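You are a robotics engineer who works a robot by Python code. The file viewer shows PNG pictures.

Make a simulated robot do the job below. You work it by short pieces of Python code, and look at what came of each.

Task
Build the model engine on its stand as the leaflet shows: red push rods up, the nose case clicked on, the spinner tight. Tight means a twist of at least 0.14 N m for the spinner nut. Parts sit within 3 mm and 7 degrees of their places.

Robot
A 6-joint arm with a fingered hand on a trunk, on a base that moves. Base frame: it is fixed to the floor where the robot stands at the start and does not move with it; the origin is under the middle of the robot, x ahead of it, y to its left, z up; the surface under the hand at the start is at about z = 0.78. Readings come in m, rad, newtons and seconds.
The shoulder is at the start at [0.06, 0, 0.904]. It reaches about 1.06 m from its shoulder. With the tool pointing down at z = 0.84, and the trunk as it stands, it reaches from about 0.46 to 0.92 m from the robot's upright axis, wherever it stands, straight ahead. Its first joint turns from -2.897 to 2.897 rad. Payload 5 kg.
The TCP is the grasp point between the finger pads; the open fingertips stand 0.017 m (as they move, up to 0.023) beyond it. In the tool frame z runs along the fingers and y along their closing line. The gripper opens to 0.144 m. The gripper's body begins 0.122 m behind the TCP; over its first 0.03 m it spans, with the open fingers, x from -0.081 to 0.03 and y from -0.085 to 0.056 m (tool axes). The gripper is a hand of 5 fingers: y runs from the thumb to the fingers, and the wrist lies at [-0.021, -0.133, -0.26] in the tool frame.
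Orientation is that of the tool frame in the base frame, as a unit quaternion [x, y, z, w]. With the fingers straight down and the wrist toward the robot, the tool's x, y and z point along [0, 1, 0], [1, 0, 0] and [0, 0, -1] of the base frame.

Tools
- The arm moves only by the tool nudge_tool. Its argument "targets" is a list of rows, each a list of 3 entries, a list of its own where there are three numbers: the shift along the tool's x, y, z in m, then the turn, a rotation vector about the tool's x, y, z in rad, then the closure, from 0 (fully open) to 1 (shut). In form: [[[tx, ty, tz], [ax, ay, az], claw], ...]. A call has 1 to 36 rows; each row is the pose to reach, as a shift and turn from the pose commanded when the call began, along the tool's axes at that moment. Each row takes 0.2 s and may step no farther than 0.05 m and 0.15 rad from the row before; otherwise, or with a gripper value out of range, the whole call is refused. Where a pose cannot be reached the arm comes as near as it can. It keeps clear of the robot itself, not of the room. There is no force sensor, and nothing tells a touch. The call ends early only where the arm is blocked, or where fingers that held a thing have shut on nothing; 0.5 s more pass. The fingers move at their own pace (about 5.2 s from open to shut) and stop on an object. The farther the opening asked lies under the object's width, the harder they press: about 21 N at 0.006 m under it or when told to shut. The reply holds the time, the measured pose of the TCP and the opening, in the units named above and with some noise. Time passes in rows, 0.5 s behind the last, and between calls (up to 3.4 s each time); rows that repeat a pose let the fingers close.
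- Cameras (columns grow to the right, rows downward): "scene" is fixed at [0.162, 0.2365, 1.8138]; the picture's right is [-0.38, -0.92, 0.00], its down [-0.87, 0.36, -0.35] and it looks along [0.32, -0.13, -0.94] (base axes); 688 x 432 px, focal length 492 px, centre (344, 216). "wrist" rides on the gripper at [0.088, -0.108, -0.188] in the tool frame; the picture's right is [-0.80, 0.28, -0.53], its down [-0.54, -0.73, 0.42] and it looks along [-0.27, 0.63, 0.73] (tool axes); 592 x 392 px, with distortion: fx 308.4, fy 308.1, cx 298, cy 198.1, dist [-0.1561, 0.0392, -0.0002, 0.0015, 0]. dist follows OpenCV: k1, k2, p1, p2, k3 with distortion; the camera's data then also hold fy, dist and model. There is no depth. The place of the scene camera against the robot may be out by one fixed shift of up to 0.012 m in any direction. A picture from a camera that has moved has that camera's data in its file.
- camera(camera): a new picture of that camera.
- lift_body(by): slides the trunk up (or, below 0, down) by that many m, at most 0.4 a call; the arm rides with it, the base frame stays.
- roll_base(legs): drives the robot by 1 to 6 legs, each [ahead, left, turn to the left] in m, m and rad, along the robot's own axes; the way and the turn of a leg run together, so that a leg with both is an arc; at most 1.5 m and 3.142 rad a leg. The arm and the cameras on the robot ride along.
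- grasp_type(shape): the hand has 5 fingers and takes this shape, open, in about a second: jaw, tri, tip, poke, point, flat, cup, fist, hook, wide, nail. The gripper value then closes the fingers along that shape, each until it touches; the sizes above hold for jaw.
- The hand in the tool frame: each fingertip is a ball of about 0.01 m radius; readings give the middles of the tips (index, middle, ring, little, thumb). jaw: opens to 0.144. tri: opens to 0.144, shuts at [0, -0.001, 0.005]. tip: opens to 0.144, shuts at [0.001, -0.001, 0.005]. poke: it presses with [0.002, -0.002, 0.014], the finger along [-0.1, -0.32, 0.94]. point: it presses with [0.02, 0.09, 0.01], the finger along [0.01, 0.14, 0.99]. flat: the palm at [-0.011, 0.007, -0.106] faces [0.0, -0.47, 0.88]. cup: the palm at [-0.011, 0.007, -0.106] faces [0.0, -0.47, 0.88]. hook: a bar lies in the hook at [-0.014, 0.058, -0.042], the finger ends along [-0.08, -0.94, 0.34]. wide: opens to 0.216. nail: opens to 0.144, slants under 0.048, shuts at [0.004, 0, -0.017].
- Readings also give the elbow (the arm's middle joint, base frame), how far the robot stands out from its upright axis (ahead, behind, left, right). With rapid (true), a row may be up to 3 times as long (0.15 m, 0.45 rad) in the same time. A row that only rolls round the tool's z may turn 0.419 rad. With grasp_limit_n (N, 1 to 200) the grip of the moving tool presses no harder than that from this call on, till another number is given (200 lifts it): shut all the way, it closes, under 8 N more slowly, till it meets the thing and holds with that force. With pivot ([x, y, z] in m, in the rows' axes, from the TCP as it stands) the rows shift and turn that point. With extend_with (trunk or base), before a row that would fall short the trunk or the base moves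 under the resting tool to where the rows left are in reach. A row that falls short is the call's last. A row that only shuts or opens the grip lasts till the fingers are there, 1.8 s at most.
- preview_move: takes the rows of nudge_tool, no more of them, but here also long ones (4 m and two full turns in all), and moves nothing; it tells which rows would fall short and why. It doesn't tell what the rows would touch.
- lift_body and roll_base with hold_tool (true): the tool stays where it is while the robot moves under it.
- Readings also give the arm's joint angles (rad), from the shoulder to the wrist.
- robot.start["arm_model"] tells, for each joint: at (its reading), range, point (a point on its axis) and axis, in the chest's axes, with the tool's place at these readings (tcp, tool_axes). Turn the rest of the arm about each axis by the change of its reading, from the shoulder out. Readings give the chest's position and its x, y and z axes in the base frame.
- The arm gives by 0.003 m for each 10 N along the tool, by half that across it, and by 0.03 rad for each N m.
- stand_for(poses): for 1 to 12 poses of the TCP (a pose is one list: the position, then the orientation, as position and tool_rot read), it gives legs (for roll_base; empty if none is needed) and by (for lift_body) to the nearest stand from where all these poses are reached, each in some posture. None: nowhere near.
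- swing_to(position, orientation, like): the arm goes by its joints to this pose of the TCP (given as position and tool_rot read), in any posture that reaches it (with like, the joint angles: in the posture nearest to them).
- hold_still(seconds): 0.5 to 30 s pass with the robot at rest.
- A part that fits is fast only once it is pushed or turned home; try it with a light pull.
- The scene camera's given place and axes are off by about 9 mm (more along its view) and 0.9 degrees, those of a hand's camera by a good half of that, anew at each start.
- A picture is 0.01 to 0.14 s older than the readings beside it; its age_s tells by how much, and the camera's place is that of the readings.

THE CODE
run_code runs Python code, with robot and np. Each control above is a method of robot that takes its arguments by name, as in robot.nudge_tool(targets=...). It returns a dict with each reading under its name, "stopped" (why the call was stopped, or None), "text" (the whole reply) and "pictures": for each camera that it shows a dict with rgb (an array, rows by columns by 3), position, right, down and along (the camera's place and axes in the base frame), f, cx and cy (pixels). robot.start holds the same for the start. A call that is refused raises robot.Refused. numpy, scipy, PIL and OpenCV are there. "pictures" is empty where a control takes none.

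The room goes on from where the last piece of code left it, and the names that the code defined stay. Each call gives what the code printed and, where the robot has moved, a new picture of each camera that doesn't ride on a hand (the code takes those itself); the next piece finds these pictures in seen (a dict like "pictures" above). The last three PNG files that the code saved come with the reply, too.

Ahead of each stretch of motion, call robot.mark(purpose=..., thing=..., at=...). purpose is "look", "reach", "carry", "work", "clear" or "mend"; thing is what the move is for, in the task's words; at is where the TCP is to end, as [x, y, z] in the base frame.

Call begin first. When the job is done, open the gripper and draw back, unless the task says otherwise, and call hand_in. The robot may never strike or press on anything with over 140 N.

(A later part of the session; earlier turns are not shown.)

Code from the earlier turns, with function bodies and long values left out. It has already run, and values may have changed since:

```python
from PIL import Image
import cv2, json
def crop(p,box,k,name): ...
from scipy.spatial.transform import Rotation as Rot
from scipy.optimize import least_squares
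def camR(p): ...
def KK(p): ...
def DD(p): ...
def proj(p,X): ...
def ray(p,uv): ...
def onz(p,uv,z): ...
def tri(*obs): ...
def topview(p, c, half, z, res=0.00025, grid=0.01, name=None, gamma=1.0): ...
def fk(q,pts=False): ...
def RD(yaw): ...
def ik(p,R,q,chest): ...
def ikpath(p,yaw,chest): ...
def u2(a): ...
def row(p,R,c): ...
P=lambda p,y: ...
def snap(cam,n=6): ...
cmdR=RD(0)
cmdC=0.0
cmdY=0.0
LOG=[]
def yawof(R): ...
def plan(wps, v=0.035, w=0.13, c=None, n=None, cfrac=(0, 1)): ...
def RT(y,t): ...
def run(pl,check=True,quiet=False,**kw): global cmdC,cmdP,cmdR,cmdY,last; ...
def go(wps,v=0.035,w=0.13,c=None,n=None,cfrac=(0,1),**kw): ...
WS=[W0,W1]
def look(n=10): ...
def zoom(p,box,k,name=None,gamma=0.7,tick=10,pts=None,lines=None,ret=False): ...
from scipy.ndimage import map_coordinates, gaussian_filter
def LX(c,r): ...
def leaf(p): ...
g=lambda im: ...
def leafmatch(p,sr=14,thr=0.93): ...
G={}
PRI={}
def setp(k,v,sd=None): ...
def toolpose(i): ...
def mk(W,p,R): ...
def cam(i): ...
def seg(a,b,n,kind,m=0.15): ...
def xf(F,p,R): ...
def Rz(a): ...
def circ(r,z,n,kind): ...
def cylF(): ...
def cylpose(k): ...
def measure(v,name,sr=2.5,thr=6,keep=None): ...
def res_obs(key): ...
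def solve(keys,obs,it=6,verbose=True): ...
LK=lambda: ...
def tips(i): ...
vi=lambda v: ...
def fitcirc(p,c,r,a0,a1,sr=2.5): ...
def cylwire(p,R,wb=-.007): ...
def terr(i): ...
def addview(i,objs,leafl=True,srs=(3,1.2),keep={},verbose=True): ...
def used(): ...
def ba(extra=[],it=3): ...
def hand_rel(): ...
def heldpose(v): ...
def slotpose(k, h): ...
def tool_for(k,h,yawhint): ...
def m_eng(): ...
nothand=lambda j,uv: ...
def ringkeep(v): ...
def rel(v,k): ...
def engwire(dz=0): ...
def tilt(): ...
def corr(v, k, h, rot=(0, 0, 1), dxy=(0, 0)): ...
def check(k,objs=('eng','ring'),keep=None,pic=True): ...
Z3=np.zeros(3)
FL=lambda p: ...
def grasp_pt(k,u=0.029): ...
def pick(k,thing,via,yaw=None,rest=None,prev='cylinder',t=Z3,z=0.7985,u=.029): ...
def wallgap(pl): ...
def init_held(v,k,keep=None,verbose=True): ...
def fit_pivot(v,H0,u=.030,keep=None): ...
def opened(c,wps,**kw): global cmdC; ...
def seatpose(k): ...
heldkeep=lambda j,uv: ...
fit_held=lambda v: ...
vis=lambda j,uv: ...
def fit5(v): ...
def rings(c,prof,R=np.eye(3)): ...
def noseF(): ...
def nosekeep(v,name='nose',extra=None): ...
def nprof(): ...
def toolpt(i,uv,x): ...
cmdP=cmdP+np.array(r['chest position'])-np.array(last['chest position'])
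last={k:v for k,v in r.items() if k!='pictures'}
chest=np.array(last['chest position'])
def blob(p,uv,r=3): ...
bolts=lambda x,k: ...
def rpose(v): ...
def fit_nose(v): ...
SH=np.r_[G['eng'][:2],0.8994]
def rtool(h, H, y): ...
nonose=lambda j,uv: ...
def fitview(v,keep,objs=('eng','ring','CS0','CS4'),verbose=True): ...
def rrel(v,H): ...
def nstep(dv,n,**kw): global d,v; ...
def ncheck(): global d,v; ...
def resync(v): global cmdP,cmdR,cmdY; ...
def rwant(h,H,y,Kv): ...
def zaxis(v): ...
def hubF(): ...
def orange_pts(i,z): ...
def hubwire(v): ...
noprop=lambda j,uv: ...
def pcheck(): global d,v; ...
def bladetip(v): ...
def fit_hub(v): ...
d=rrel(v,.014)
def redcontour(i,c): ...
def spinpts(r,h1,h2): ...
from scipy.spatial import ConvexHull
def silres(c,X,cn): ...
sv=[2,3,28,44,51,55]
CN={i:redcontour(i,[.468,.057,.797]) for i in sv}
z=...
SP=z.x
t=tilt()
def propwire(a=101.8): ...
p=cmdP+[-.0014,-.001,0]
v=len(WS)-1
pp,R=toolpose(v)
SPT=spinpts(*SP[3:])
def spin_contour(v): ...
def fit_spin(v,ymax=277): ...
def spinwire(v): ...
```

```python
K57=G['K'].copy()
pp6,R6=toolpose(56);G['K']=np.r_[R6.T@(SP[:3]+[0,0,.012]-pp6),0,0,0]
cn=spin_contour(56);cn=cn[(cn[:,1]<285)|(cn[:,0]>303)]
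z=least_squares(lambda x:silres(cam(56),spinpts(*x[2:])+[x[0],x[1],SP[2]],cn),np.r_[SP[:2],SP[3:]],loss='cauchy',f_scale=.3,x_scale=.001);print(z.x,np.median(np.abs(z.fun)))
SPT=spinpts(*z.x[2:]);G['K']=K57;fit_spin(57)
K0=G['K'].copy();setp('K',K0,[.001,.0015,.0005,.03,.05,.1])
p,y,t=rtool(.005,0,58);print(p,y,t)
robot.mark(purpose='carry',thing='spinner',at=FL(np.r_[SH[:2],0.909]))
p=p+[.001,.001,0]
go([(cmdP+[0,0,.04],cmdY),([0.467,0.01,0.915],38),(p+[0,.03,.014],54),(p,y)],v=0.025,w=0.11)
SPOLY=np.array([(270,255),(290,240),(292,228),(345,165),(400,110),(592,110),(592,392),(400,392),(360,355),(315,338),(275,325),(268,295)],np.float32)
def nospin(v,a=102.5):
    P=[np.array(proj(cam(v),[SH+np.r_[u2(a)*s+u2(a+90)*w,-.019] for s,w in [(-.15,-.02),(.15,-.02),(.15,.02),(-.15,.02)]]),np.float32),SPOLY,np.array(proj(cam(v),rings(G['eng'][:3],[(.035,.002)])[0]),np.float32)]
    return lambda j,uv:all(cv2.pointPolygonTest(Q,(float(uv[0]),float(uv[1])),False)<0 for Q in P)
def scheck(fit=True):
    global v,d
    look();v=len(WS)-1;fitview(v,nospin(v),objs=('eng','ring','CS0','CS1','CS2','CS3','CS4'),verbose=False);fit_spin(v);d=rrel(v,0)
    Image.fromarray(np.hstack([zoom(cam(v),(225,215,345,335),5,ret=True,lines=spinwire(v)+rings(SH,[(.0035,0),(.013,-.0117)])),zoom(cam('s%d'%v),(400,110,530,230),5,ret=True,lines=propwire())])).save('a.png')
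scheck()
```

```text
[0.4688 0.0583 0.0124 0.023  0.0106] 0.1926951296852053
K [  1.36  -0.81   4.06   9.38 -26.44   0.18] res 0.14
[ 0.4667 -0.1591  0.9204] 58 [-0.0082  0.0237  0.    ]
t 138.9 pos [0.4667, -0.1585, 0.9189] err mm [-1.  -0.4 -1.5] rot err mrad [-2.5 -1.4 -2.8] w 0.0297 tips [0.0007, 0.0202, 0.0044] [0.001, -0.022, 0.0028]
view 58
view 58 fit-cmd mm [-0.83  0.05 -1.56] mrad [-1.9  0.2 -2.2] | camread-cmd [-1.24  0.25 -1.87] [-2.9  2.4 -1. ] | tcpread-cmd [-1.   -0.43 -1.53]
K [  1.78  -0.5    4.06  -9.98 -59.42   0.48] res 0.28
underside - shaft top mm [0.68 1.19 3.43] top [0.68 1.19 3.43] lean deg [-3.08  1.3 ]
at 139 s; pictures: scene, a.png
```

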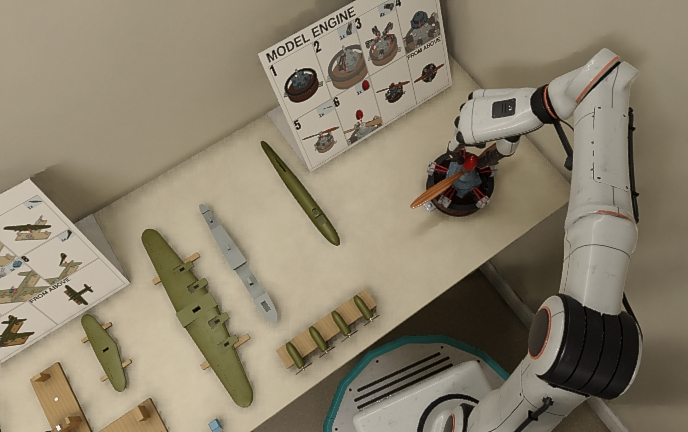

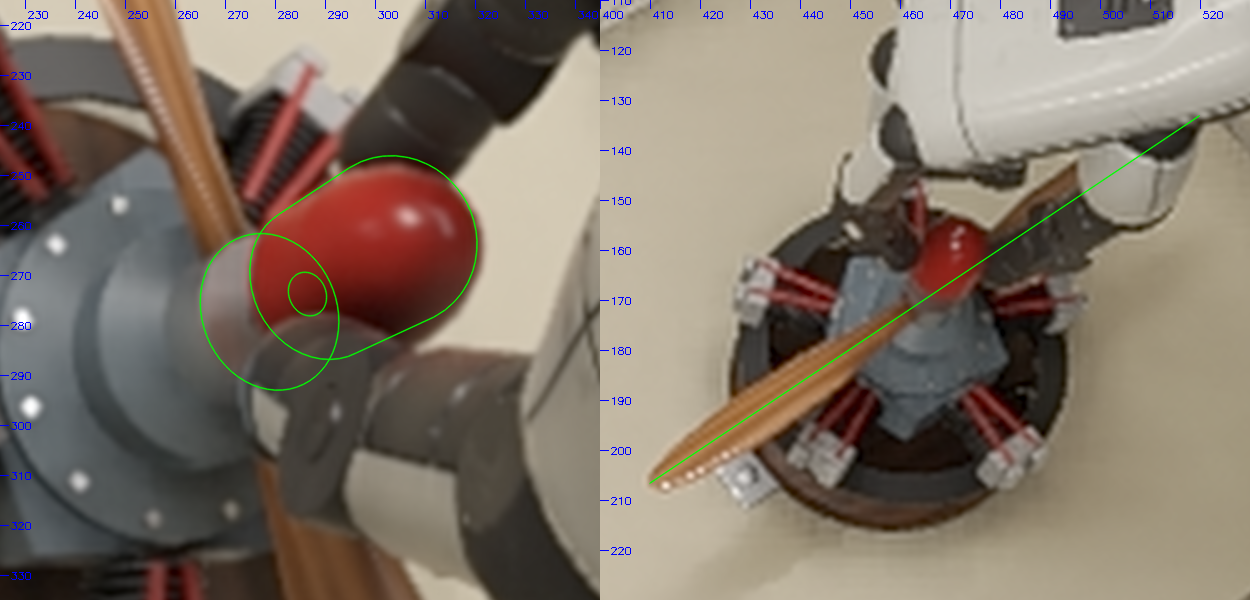

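```python
def sil_edges(c,X,sr=2.0,step=1.5):
    q=proj(c,X);h=q[ConvexHull(q).vertices];h=np.vstack([h,h[0]]);s=np.r_[0,np.cumsum(np.linalg.norm(np.diff(h,axis=0),axis=1))]
    u=np.arange(0,s[-1],step);f=lambda u:np.c_[np.interp(u%s[-1],s,h[:,0]),np.interp(u%s[-1],s,h[:,1])];P=f(u);T=f(u+1)-f(u-1);T/=np.linalg.norm(T,axis=1)[:,None];N=np.c_[T[:,1],-T[:,0]]
    ss=np.arange(-sr-1,sr+1.01,.1);out=[]
    for p_,n_ in zip(P,N):
        Q=(p_+ss[:,None]*n_)[None].astype(np.float32);pr=gaussian_filter(cv2.remap(c['flt'],Q[...,0],Q[...,1],cv2.INTER_CUBIC)[0],(4,0));sc=np.linalg.norm(np.gradient(pr,axis=0),axis=1)*10
        b=10+np.argmax(sc[10:-10])
        if sc[b]>14 and sc[b]>=sc[b-1] and sc[b]>=sc[b+1]: out.append(p_+ss[b]*n_)
    return np.array(out)
x=SP.copy()
for it in range(2):
    CN={i:sil_edges(cam(i),spinpts(*x[3:6])+x[:3]) for i in sv+[56]};CN[56]=CN[56][(CN[56][:,1]<284)|(CN[56][:,0]>304)]
    z=least_squares(lambda x:np.concatenate([silres(cam(i),spinpts(*x[3:6])+x[:3]+(np.r_[x[6:],0] if i==56 else 0),CN[i]) for i in CN]),np.r_[x[:6],0,0],loss='cauchy',f_scale=.3,x_scale=.001);x=z.x
print(x,np.median(np.abs(z.fun)));SPT=spinpts(*x[3:6])
def fit_spin(v,ymax=276):
    c=cam(v);m,sd=PRI['K']
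    for sr in (2.5,1.3):
        p,R=rpose(v);cn=sil_edges(c,SPT@R.T+p,sr);cn=cn[(cn[:,1]<ymax)|((cn[:,0]>308)&(cn[:,1]<ymax+6))]
        def f(x):
            G['K']=np.r_[x[:5],0];p,R=rpose(v);r=silres(c,SPT@R.T+p,cn)/.4
            return np.r_[np.sign(r)*np.sqrt(np.log1p(r*r)),(G['K']-m)[:5]/sd[:5]]
        z=least_squares(f,G['K'][:5].copy(),x_scale=[.001]*3+[.03]*2);f(z.x)
    print('K',np.round(z.x*1e3,2),'res',round(np.median(np.abs(z.fun))*.4,2),len(cn));return cn
setp('K',np.r_[K57[:3],0,0,0],[.003,.003,.0005,.03,.03,.1]);fit_spin(57);K0=G['K'].copy();A=zoom(cam(57),(262,235,332,300),9,ret=True,lines=spinwire(57))
setp('K',K0,[.001,.0015,.0005,.03,.05,.1]);fit_spin(v);d=rrel(v,0)
Image.fromarray(np.hstack([A,zoom(cam(v),(262,235,332,300),9,ret=True,lines=spinwire(v))])).save('a.png')
zoom(cam('s%d'%v),(450,145,490,185),18,'b.png',lines=spinwire('s%d'%v))
```

```text
[0.4687 0.0571 0.7802 0.0134 0.0142 0.0208 0.0009 0.0004] 0.1847426375378376
K [  0.46  -0.78   4.19  11.96 -32.35] res 0.16 61
K [  0.57  -0.54   3.74 -16.21  -3.16] res 0.21 61
underside - shaft top mm [1.16 0.93 3.73] top [1.16 0.93 3.73] lean deg [-0.54 -0.72]
at 139 s; pictures: a.png, b.png
```

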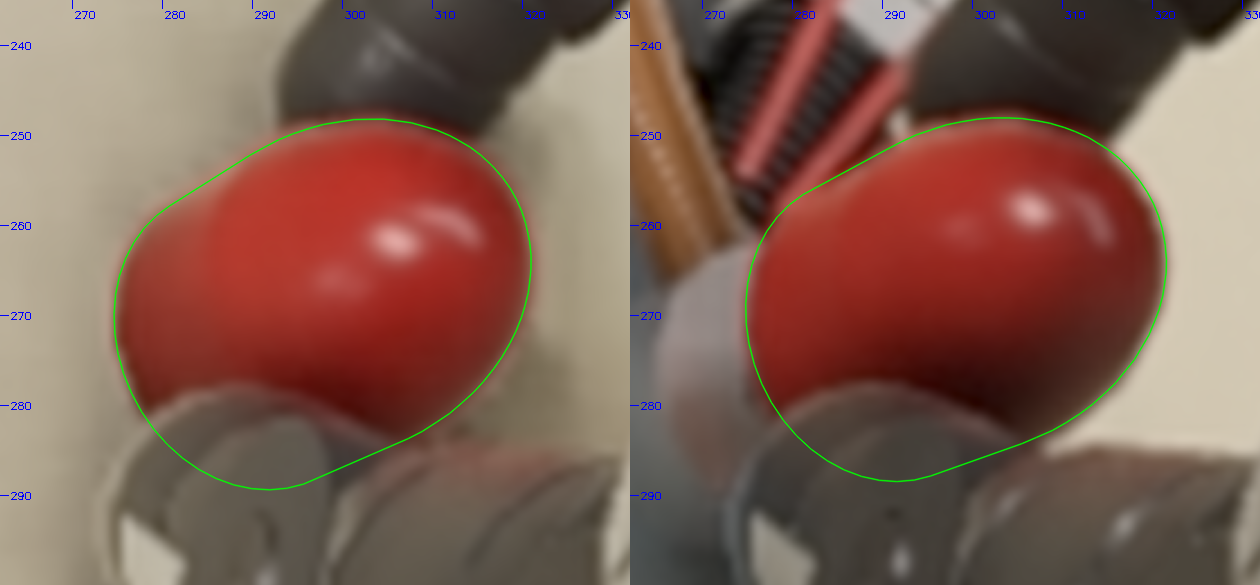

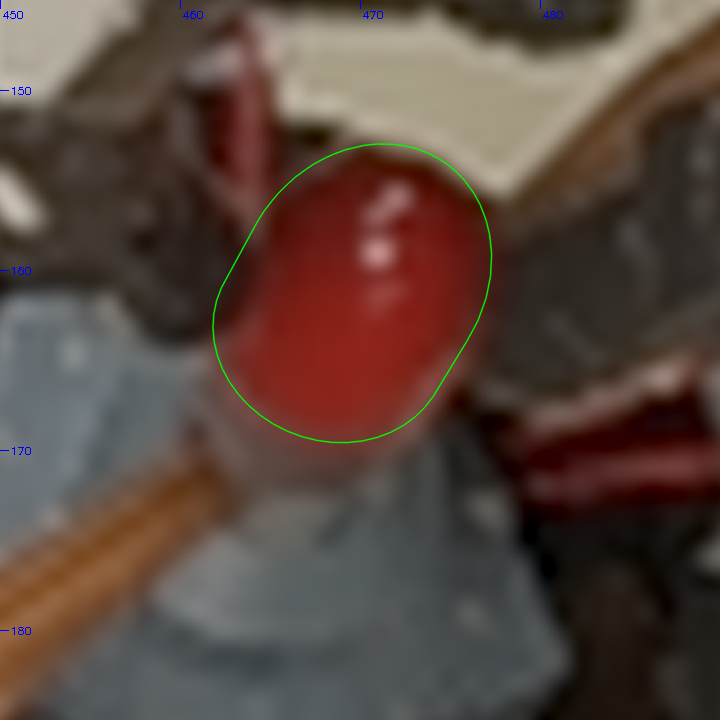

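```python
K0=np.array([.5,-.7,4.0,0,-12,0])*1e-3;setp('K',K0,[.001,.0015,.0005,.02,.03,.1])
t=tilt();e=np.array([-.0007,-.0005])
run([(cmdP+np.r_[e,h-d[2]],cmdY,t,cmdC) for h in (.0025,.001,-.0006,-.002)]);scheck()
```

```text
t 140.1 pos [0.4675, -0.1584, 0.9126] err mm [ 0.5  0.2 -2.1] rot err mrad [-1.9  0.6 -2.8] w 0.0294 tips [0.0007, 0.0202, 0.0044] [-0.0001, -0.022, 0.0031]
view 59
view 59 fit-cmd mm [-0.95  0.43 -1.07] mrad [-1.5  0.8 -2.3] | camread-cmd [-1.09  0.68 -0.56] [-1.9  0.6 -1.5] | tcpread-cmd [ 0.5   0.17 -2.09]
K [  0.38  -0.62   3.58 -14.02  12.64] res 0.21 62
underside - shaft top mm [ 0.26  0.73 -1.36] top [ 0.26  0.73 -1.36] lean deg [ 0.33 -1.12]
at 140 s; pictures: scene, a.png
```

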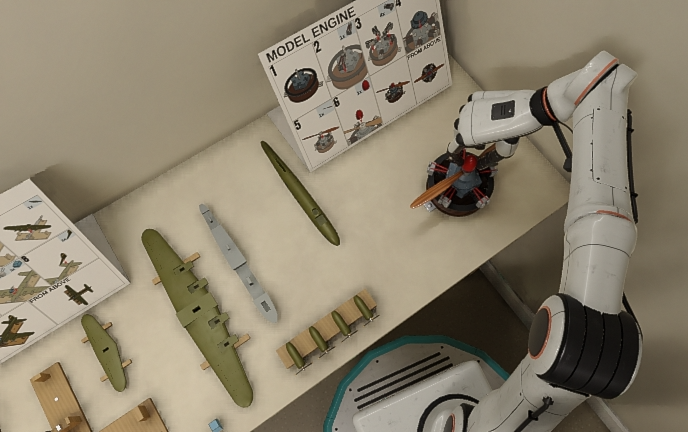

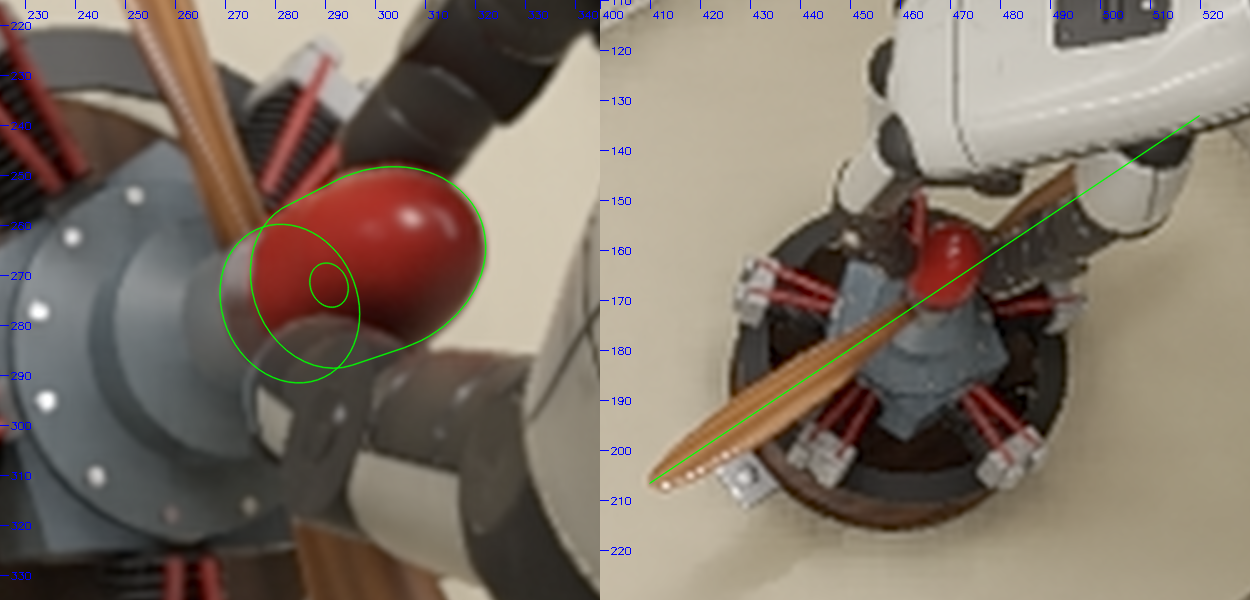

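```python
for i in range(3):
    z0=toolpose(v)[0][2]
    go([(cmdP+np.r_[-.3*d[:2],-.0035],cmdY,tilt())],n=2);scheck()
    if last['stopped'] or toolpose(v)[0][2]-z0>-.0023: print('lag');break
```

```text
t 140.6 pos [0.4672, -0.1589, 0.9101] err mm [ 0.3 -0.1 -1.1] rot err mrad [-1.9  0.6 -2.8] w 0.0294 tips [0.0007, 0.0202, 0.0044] [-0.0001, -0.022, 0.0031]
view 60
view 60 fit-cmd mm [-0.42  0.32 -0.69] mrad [-1.4  0.5 -2.8] | camread-cmd [ 0.01  1.1  -0.2 ] [-0.1 -1.5 -1.7] | tcpread-cmd [ 0.28 -0.11 -1.09]
K [ 0.78 -0.83  3.4  -8.79 56.89] res 0.17 61
underside - shaft top mm [-0.21  0.67 -4.27] top [-0.21  0.67 -4.27] lean deg [ 2.62 -2.22]
t 141.3 pos [0.4661, -0.1587, 0.907] err mm [-0.9  0.3 -0.7] rot err mrad [-1.9  0.6 -2.8] w 0.0292 tips [0.0007, 0.0202, 0.0044] [-0.0001, -0.022, 0.0031]
view 61
view 61 fit-cmd mm [-1.25  0.67  0.61] mrad [-1.8 -0.  -3. ] | camread-cmd [-0.64  1.62  1.28] [-0.8 -0.9 -2.8] | tcpread-cmd [-0.88  0.29 -0.69]
K [  0.79  -0.9    3.77 -15.17  -2.86] res 0.19 54
underside - shaft top mm [-0.36  0.43 -6.87] top [-0.36  0.43 -6.87] lean deg [-0.5  -0.69]
lag
at 141 s; pictures: scene, a.png
```

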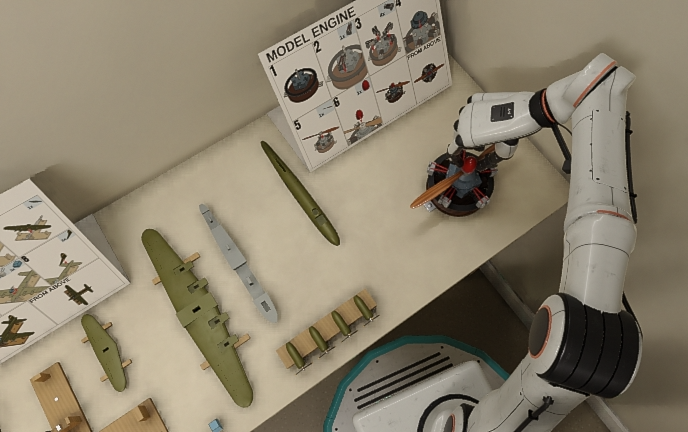

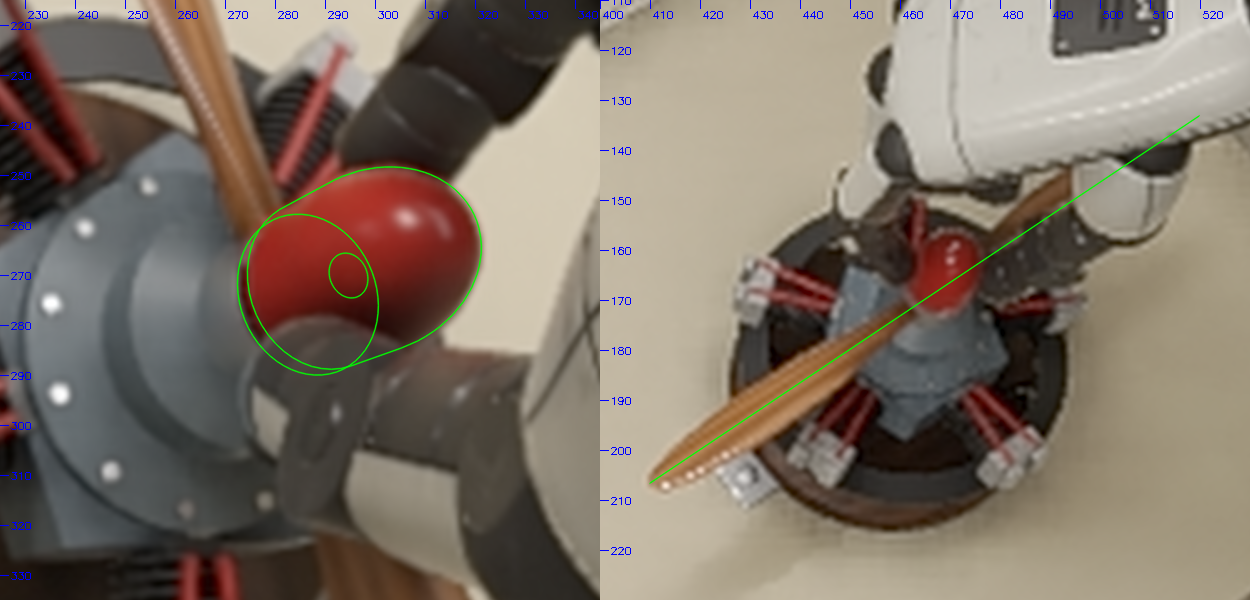

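```python
def axis_cmd(y,z,k=(.0005,-.0007)):
    ys=[-150,-60,0,58];e=np.array([np.interp(y,ys,[-1.6,-.9,-.6,-.9]),np.interp(y,ys,[-.1,-1.1,-.4,.4])])*1e-3
    return np.r_[SH[:2]-(RD(y)@[k[0],k[1],0])[:2]-e,z]
def turn(y1,z1,c=None,step=8.0,n=None):
    n=n or int(np.ceil(abs(y1-cmdY)/step*1.12));u=np.arange(1,n+1)/n;u=u-0.15*np.sin(2*np.pi*u)/(2*np.pi)-0.15*np.sin(4*np.pi*u)/(4*np.pi)-0.12*np.sin(6*np.pi*u)/(6*np.pi)
    return [(axis_cmd(cmdY+(y1-cmdY)*s,cmdP[2]+(z1-cmdP[2])*s),cmdY+(y1-cmdY)*s,Z3,cmdC if c is None else c) for s in u]
def spin_h(v):
    # height of the spinner's underside against the shaft top, taking it upright on the shaft
    out=[]
    for c in (cam(v),cam('s%d'%v)):
        h=d[2]
        for sr in (2.5,1.3):
            cn=sil_edges(c,SPT+SH+[0,0,h],sr,1.0)
            if 'dist' in c: cn=cn[(cn[:,1]<276)|((cn[:,0]>308)&(cn[:,1]<282))]
            if len(cn)<8: h=np.nan;break
            h=least_squares(lambda x:silres(c,SPT+SH+[0,0,x[0]],cn),[h],loss='cauchy',f_scale=.4,x_scale=.001).x[0]
        out.append(round(h*1e3,2))
    print('spinner underside if on axis (wrist, scene)',out,'tool z',round(toolpose(v)[0][2],4));return out
spin_h(v)
robot.mark(purpose='work',thing='spinner',at=FL(axis_cmd(-30,cmdP[2]-.001)))
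run(turn(-30,cmdP[2]-.0012));scheck();spin_h(v)
```

```text
spinner underside if on axis (wrist, scene) [np.float64(-7.57), np.float64(-5.52)] tool z 0.9083
t 144.3 pos [0.4668, -0.1571, 0.9076] err mm [0.6 1.9 1.1] rot err mrad [ 4.  -6.9 -2.7] w 0.0292 tips [0.0007, 0.0202, 0.0044] [-0.0009, -0.022, 0.003]
view 62
view 62 fit-cmd mm [ 0.02 -0.14  1.26] mrad [ 4.6 -6.4 -2.5] | camread-cmd [-0.16 -0.08  2.07] [ 2.4 -7.4 -4.1] | tcpread-cmd [0.64 1.89 1.11]
K [  0.11  -1.19   3.8    9.93 -48.78] res 0.2 59
underside - shaft top mm [-0.11  0.17 -7.43] top [-0.11  0.17 -7.43] lean deg [1.39 1.76]
spinner underside if on axis (wrist, scene) [np.float64(-8.04), np.float64(-4.91)] tool z 0.9078
at 144 s; pictures: scene, a.png
```

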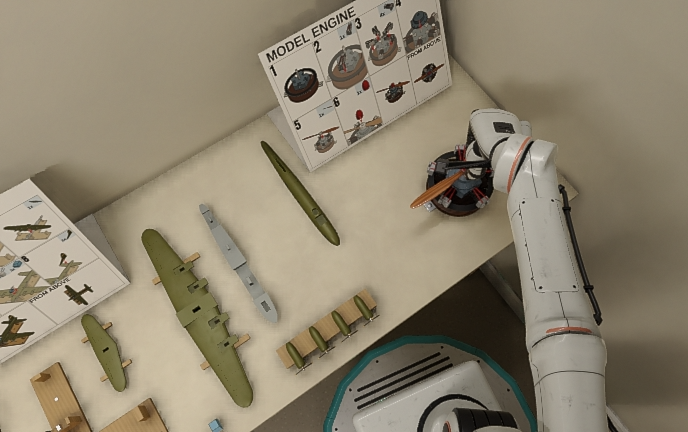

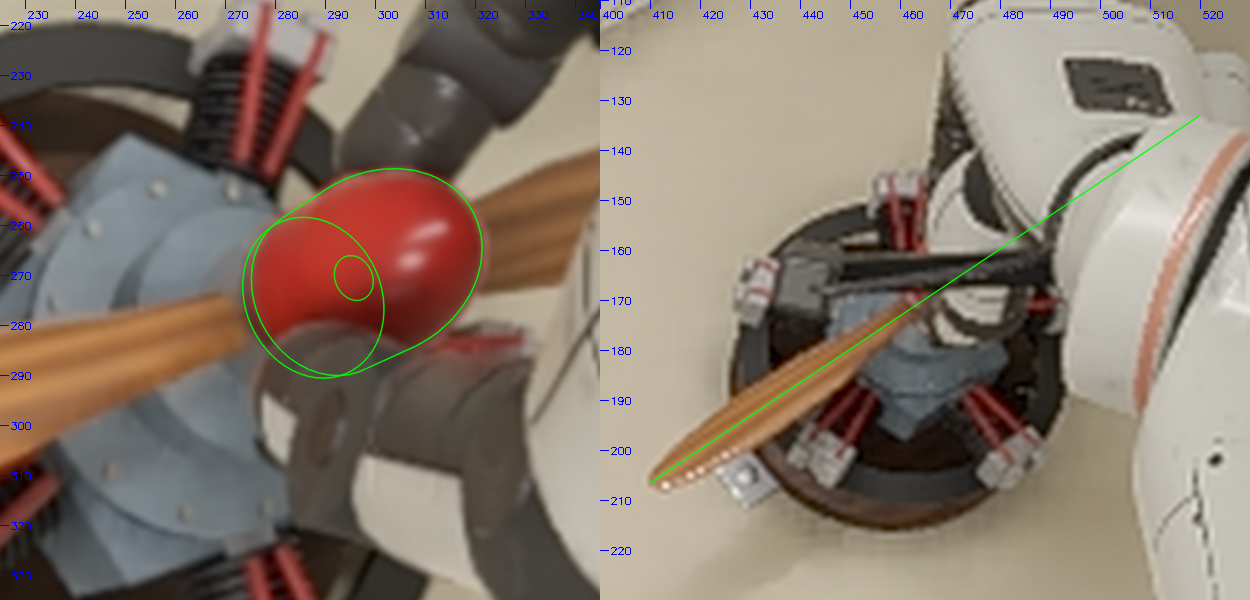

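```python
run(turn(-155,cmdP[2]-.0005));scheck();spin_h(v)
```

```text
t 148.3 pos [0.4672, -0.1598, 0.9073] err mm [ 1.4 -1.1  1.3] rot err mrad [-11.7   0.3   0.1] w 0.0282 tips [0.001, 0.0212, 0.0047] [-0.0002, -0.0218, 0.0031]
view 63
view 63 fit-cmd mm [-0.64 -0.33  1.11] mrad [-10.9  -0.3   0.9] | camread-cmd [-0.06 -0.71  3.03] [-10.7  -0.1   0.1] | tcpread-cmd [ 1.39 -1.1   1.31]
K [ 0.33  0.09  3.58 -9.1  -1.78] res 0.23 64
underside - shaft top mm [ 0.07 -0.64 -7.88] top [ 0.07 -0.64 -7.88] lean deg [0.49 0.92]
spinner underside if on axis (wrist, scene) [np.float64(-8.35), nan] tool z 0.9071
at 148 s; pictures: scene, a.png
```

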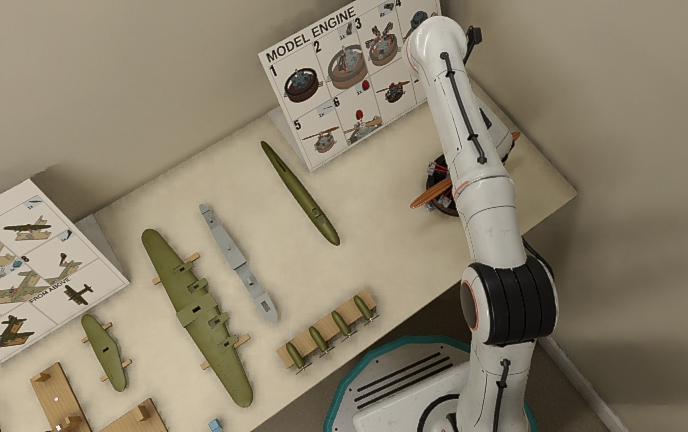

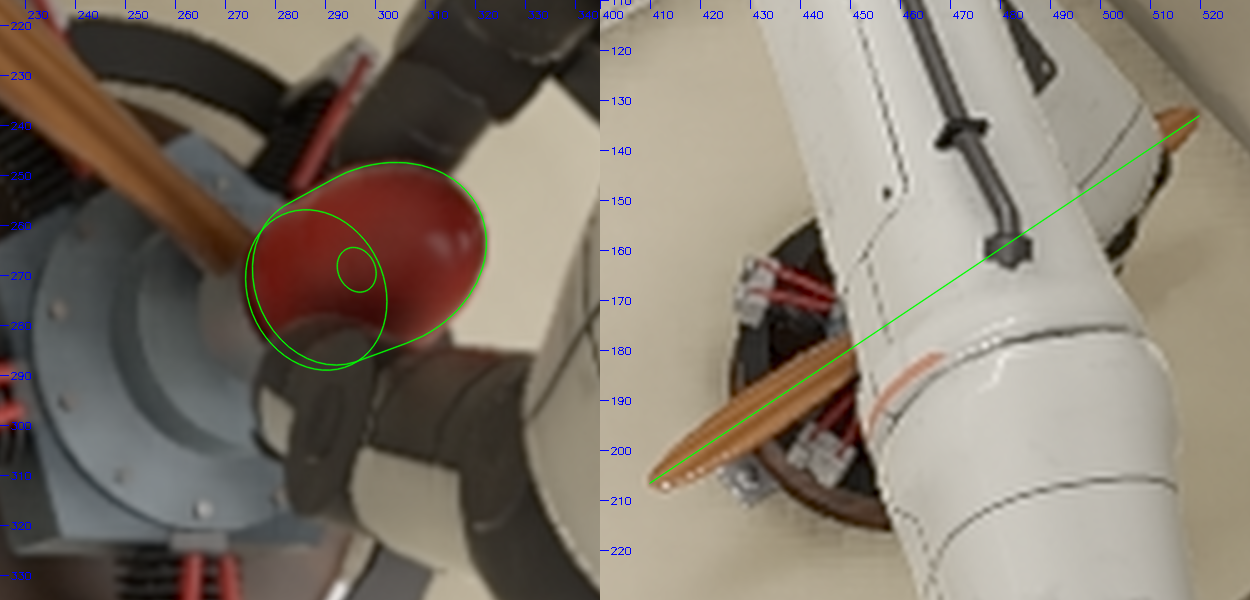

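```python
def rewind(y1,z,c=0.73):
    p=axis_cmd(-45,z,(0,0))
    n=int(np.ceil(abs(y1-cmdY)/14));u=np.arange(1,n+1)/n;u=u-0.25*np.sin(2*np.pi*u)/(2*np.pi)-0.2*np.sin(4*np.pi*u)/(4*np.pi)-0.15*np.sin(6*np.pi*u)/(6*np.pi)
    return [(np.r_[cmdP[:2],z],cmdY,Z3,.86),(np.r_[cmdP[:2],z],cmdY,Z3,c+.02),(p,cmdY+2,Z3,c)]+[(p,cmdY+2+(y1-cmdY-4)*s,Z3,c) for s in u]+[(axis_cmd(y1,z),y1,Z3,c+.03)]
run(rewind(62,0.9074))
setp('K',K0,[.002,.002,.001,.02,.03,.1]);scheck();spin_h(v)
```

```text
Traceback (most recent call last):
  File "code83", line 6, in <module>
    run(rewind(62,0.9074))
    ~~~^^^^^^^^^^^^^^^^^^^
  File "code9", line 31, in run
    if not tx.startswith('every row'): raise RuntimeError(tx)
                                       ^^^^^^^^^^^^^^^^^^^^^^
RuntimeError: would fall short: row 16, 17, 18, 19, 20 (row 16: joint 5 at its end (1 is at the shoulder); short by 0.001 m and 2.601 rad; another posture of the arm reaches the last pose; with extend_with the robot looks for a place from which the rows are in reach)
fingertips at the last pose, as now bent (base frame): [[0.476, -0.139, 0.902], [0.476, -0.167, 0.99], [0.496, -0.18, 1.0], [0.509, -0.19, 1.007], [0.457, -0.178, 0.904]]
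at 148 s; pictures: scene
```

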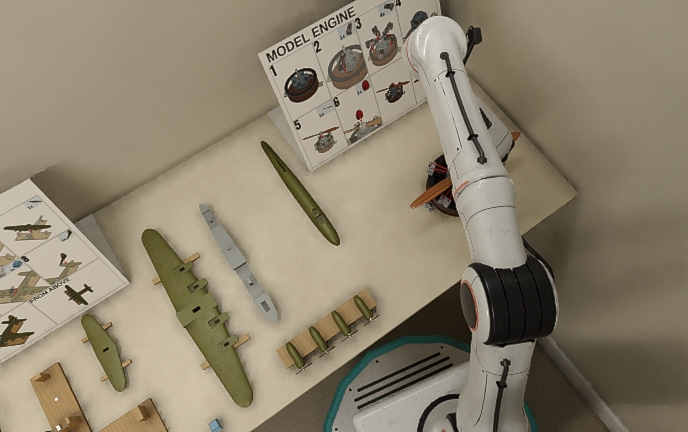

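```python
def mkrows(ch):
    rows=[row(p,RT(y,t),c) for p,y,t,c in ch];prev=np.zeros(3)
    for r in rows:
        a=np.array(r[1]);n=np.linalg.norm(a)
        if n>1e-6:
            b=a*(1-2*np.pi/n)
            if np.linalg.norm(b-prev)<np.linalg.norm(a-prev): a=b
        r[1]=FL(a);prev=a
    return rows
def run(pl,check=True,quiet=False,**kw):
    global cmdP,cmdR,cmdC,cmdY,last
    for i in range(0,len(pl),36):
        ch=pl[i:i+36];rows=mkrows(ch)
        if check:
            tx=robot.preview_move(targets=rows)['text']
            if not tx.startswith('every row'): raise RuntimeError(tx)
        r=robot.nudge_tool(targets=rows,**kw)
        cmdP=np.array(ch[-1][0]);cmdY=ch[-1][1];cmdR=RT(ch[-1][1],ch[-1][2]);cmdC=ch[-1][3]
        last={k:v for k,v in r.items() if k!='pictures'};last['cmdP']=cmdP.copy();last['cmdR']=cmdR.copy();LOG.append(last)
        if r['stopped']: print('STOPPED',r['text']);return r
    Rm=Rot.from_quat(r['tool_rot']).as_matrix()
    if not quiet: print('t',r['time_s'],'pos',r['position'],'err mm',np.round((np.array(r['position'])-cmdP)*1e3,1),'rot err mrad',np.round(1e3*Rot.from_matrix(Rm@cmdR.T).as_rotvec(),1),'w',r['gripper_width'],'tips',r['fingertips'][0],r['fingertips'][4])
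    return r
run(rewind(62,0.9074))
setp('K',K0,[.002,.002,.001,.02,.03,.1]);scheck();spin_h(v)
```

```text
t 153.6 pos [0.4673, -0.1592, 0.9062] err mm [ 0.6 -0.2 -1.2] rot err mrad [-1.9  0.5 -0.3] w 0.0344 tips [0.0014, 0.0236, 0.0047] [-0.0005, -0.0273, 0.0039]
view 64
view 64 fit-cmd mm [ 0.38  0.65 -1.32] mrad [ 0.1 -1.2 -2.1] | camread-cmd [ 0.36  0.53 -1.39] [-1.2 -0.6 -1.4] | tcpread-cmd [ 0.57 -0.23 -1.2 ]
K [ 2.68 -2.22  1.82  9.35 22.67] res 0.22 64
underside - shaft top mm [-1.66  0.   -7.13] top [-1.66  0.   -7.13] lean deg [ 1.44 -0.28]
spinner underside if on axis (wrist, scene) [np.float64(-8.36), np.float64(-6.93)] tool z 0.9061
at 154 s; pictures: scene, a.png
```

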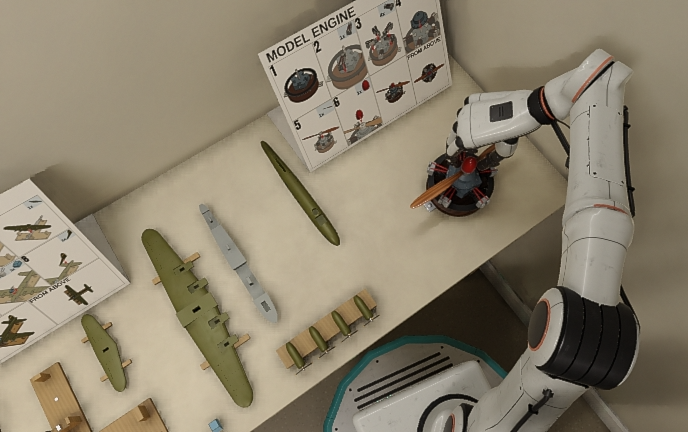

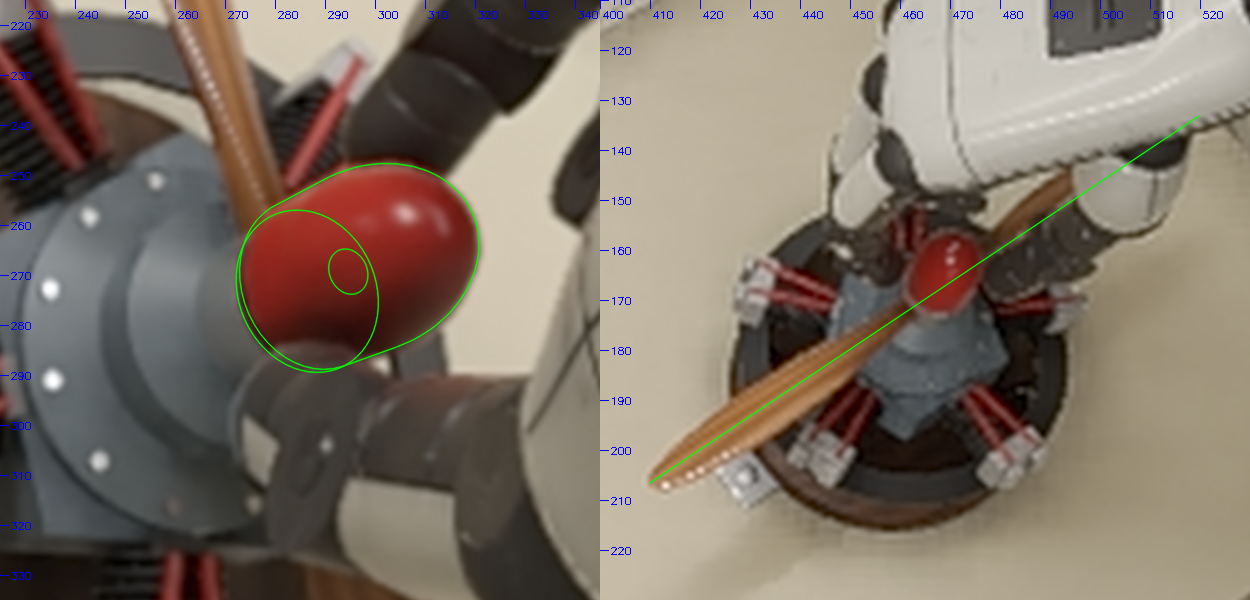

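```python
def stroke(y1,z1,**kw):
    global cmdC
    first=(cmdP.copy(),cmdY,Z3,.92);return run([first]+turn(y1,z1,c=.92),**kw)
stroke(-155,0.9053);scheck();spin_h(v)
```

```text
t 160.9 pos [0.465, -0.158, 0.9041] err mm [-0.8  0.7 -1.2] rot err mrad [-2.1 -3.4 -1.6] w 0.0226 tips [0.0004, 0.02, 0.0047] [0.0012, -0.022, 0.0042]
view 65
view 65 fit-cmd mm [-1.96  0.95 -0.96] mrad [-2.4  0.1  2.4] | camread-cmd [-0.92  1.08 -1.25] [-2.5 -2.   0.4] | tcpread-cmd [-0.81  0.7  -1.2 ]
K [ 2.09 -0.51  2.04 -2.11 -5.93] res 0.25 65
underside - shaft top mm [ 0.09 -0.49 -9.09] top [ 0.09 -0.49 -9.09] lean deg [0.25 0.05]
spinner underside if on axis (wrist, scene) [np.float64(-9.58), nan] tool z 0.9043
at 161 s; pictures: scene, a.png
```

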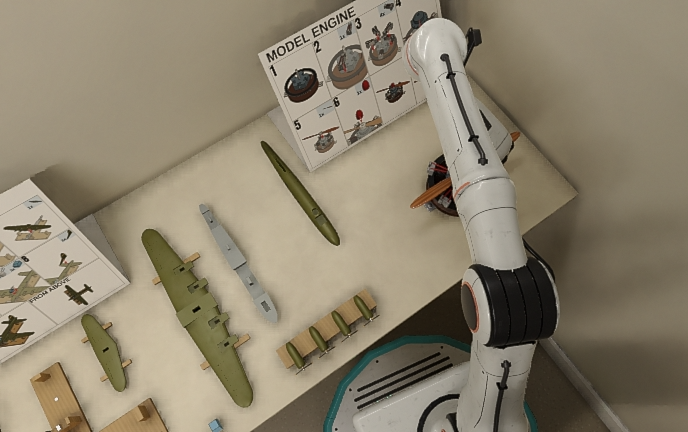

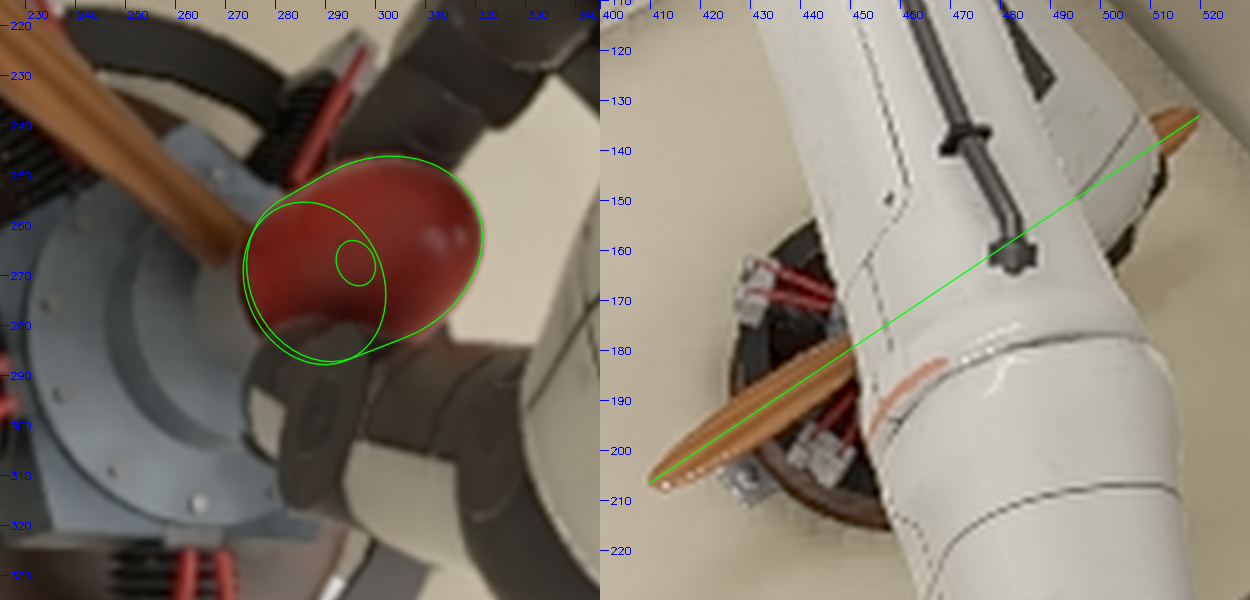

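```python
run(rewind(62,0.9068))
stroke(-70,0.9057);scheck();spin_h(v)
```

```text
t 166.5 pos [0.4679, -0.1603, 0.9051] err mm [ 1.2 -1.3 -1.7] rot err mrad [0.  0.  2.1] w 0.0384 tips [0.0011, 0.0243, 0.0047] [0.0012, -0.0245, 0.0031]
t 171.1 pos [0.4656, -0.1571, 0.9044] err mm [-0.2  1.7 -1.3] rot err mrad [ 2.3 -1.6  0.6] w 0.03 tips [0.0012, 0.0222, 0.0048] [0.0005, -0.0207, 0.0035]
view 66
view 66 fit-cmd mm [-1.28  0.1  -0.68] mrad [ 2.  -0.8 -0.1] | camread-cmd [-0.4   0.78 -1.21] [ 3.1 -2.4  0.1] | tcpread-cmd [-0.2  1.7 -1.3]
K [  1.19   0.7    2.58 -13.35  13.35] res 0.2 58
underside - shaft top mm [ 1.08 -0.06 -8.96] top [ 1.08 -0.06 -8.96] lean deg [-1.2   0.35]
spinner underside if on axis (wrist, scene) [np.float64(-9.51), nan] tool z 0.905
at 171 s; pictures: scene, a.png
```

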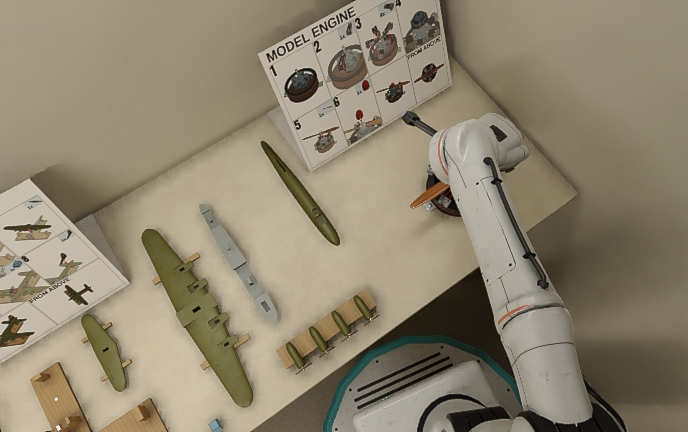

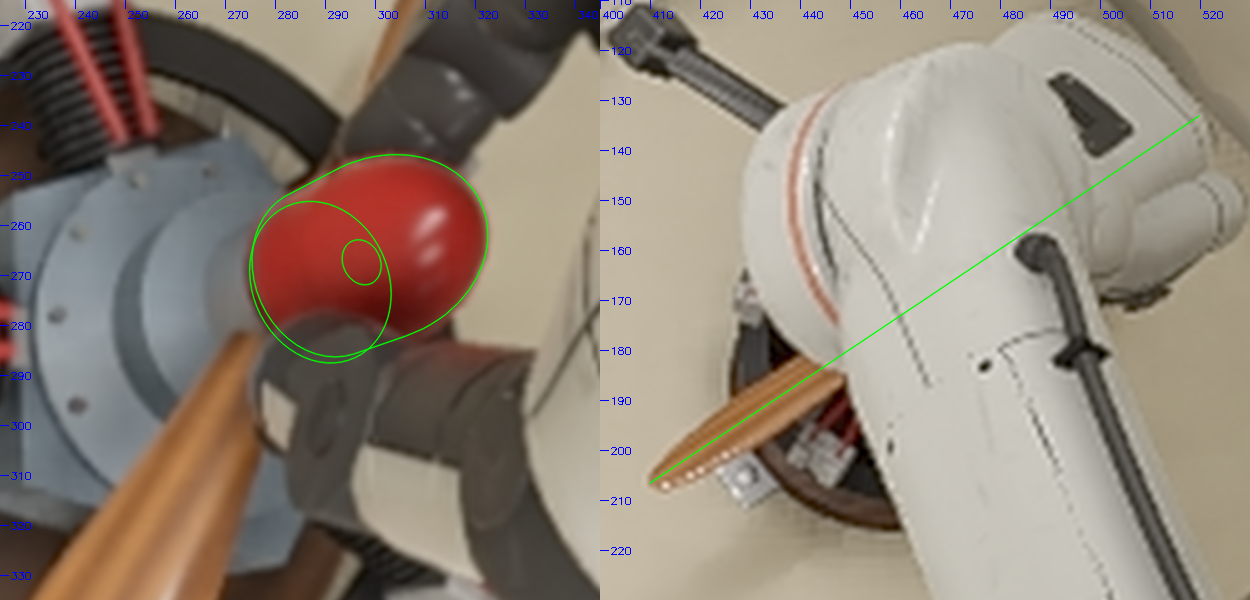

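```python
run(turn(-155,0.9052,c=1.0));scheck();spin_h(v)
```

```text
t 174.2 pos [0.4675, -0.1578, 0.9044] err mm [ 1.7  0.9 -0.8] rot err mrad [-2.8 -0.6  0.1] w 0.03 tips [0.0012, 0.0222, 0.0048] [0.0017, -0.0202, 0.0031]
view 67
code12:8: RuntimeWarning: overflow encountered in cast
  c,r=np.meshgrid(np.arange(880),np.arange(640));X=LX(c,r);uv=proj(p,X).astype(np.float32)
view 67 fit-cmd mm [-0.74  1.06 -0.89] mrad [-3.8  1.1  1.2] | camread-cmd [ 0.42  0.55 -0.92] [-3.6 -1.5  2.1] | tcpread-cmd [ 1.69  0.9  -0.8 ]
K [ 1.88  0.59  2.52 -8.87  8.14] res 0.19 61
underside - shaft top mm [ 0.2  -0.86 -9.6 ] top [ 0.2  -0.86 -9.6 ] lean deg [0.32 1.03]
spinner underside if on axis (wrist, scene) [np.float64(-10.24), nan] tool z 0.9043
at 174 s; pictures: scene, a.png
```

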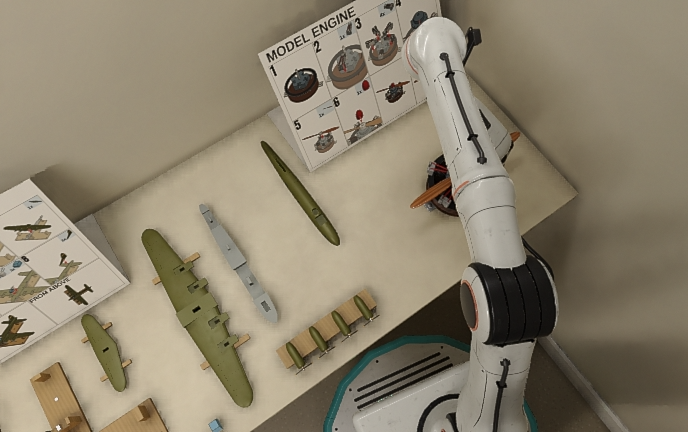

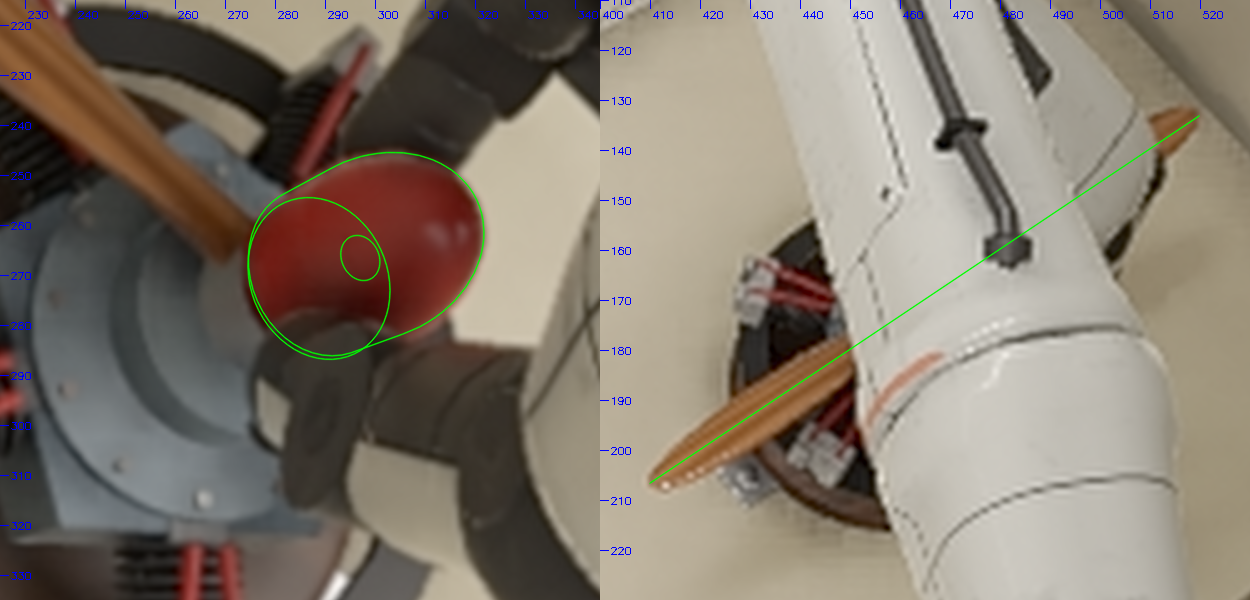

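```python
import warnings;warnings.filterwarnings('ignore')
run(rewind(62,0.9064));scheck();spin_h(v);vA=v
stroke(-50,0.9054);scheck();spin_h(v)
Image.fromarray(np.hstack([zoom(cam('s%d'%i),(455,150,482,182),15,ret=True,lines=rings(SH,[(.013,-.0117)])) for i in (61,64,vA)])).save('b.png')
```

```text
t 179.4 pos [0.4669, -0.158, 0.9049] err mm [ 0.2  1.  -1.5] rot err mrad [0.5 1.9 4.1] w 0.0361 tips [0.0025, 0.0244, 0.0038] [-0.0003, -0.0241, 0.0039]
view 68
view 68 fit-cmd mm [-0.9   0.61 -0.64] mrad [1.9 0.2 2.8] | camread-cmd [-2.01 -0.19 -1.22] [0.3 1.1 3.4] | tcpread-cmd [ 0.17  0.97 -1.5 ]
K [ 1.37 -1.33  3.02 -8.12 -2.12] res 0.2 64
underside - shaft top mm [-1.02  0.19 -8.67] top [-1.02  0.19 -8.67] lean deg [-0.2  -0.59]
spinner underside if on axis (wrist, scene) [np.float64(-10.01), np.float64(-8.95)] tool z 0.9058
t 183.4 pos [0.4662, -0.1571, 0.9048] err mm [ 0.2  1.7 -0.6] rot err mrad [-1.7 -7.  -2.1] w 0.0297 tips [0.0011, 0.0221, 0.0037] [-0.0006, -0.0209, 0.0028]
view 69
view 69 fit-cmd mm [-1.36  0.61 -0.15] mrad [ 0.8 -8.3 -1.3] | camread-cmd [-1.66 -0.11 -0.4 ] [-1.3 -8.9 -1.9] | tcpread-cmd [ 0.23  1.73 -0.6 ]
K [ 1.42 -0.05  2.42 12.36 -8.76] res 0.18 63
underside - shaft top mm [ 0.59  1.76 -8.56] top [ 0.59  1.76 -8.56] lean deg [ 0.2  -0.32]
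spinner underside if on axis (wrist, scene) [np.float64(-10.5), np.float64(-8.56)] tool z 0.9052
at 183 s; pictures: scene, a.png, b.png
```

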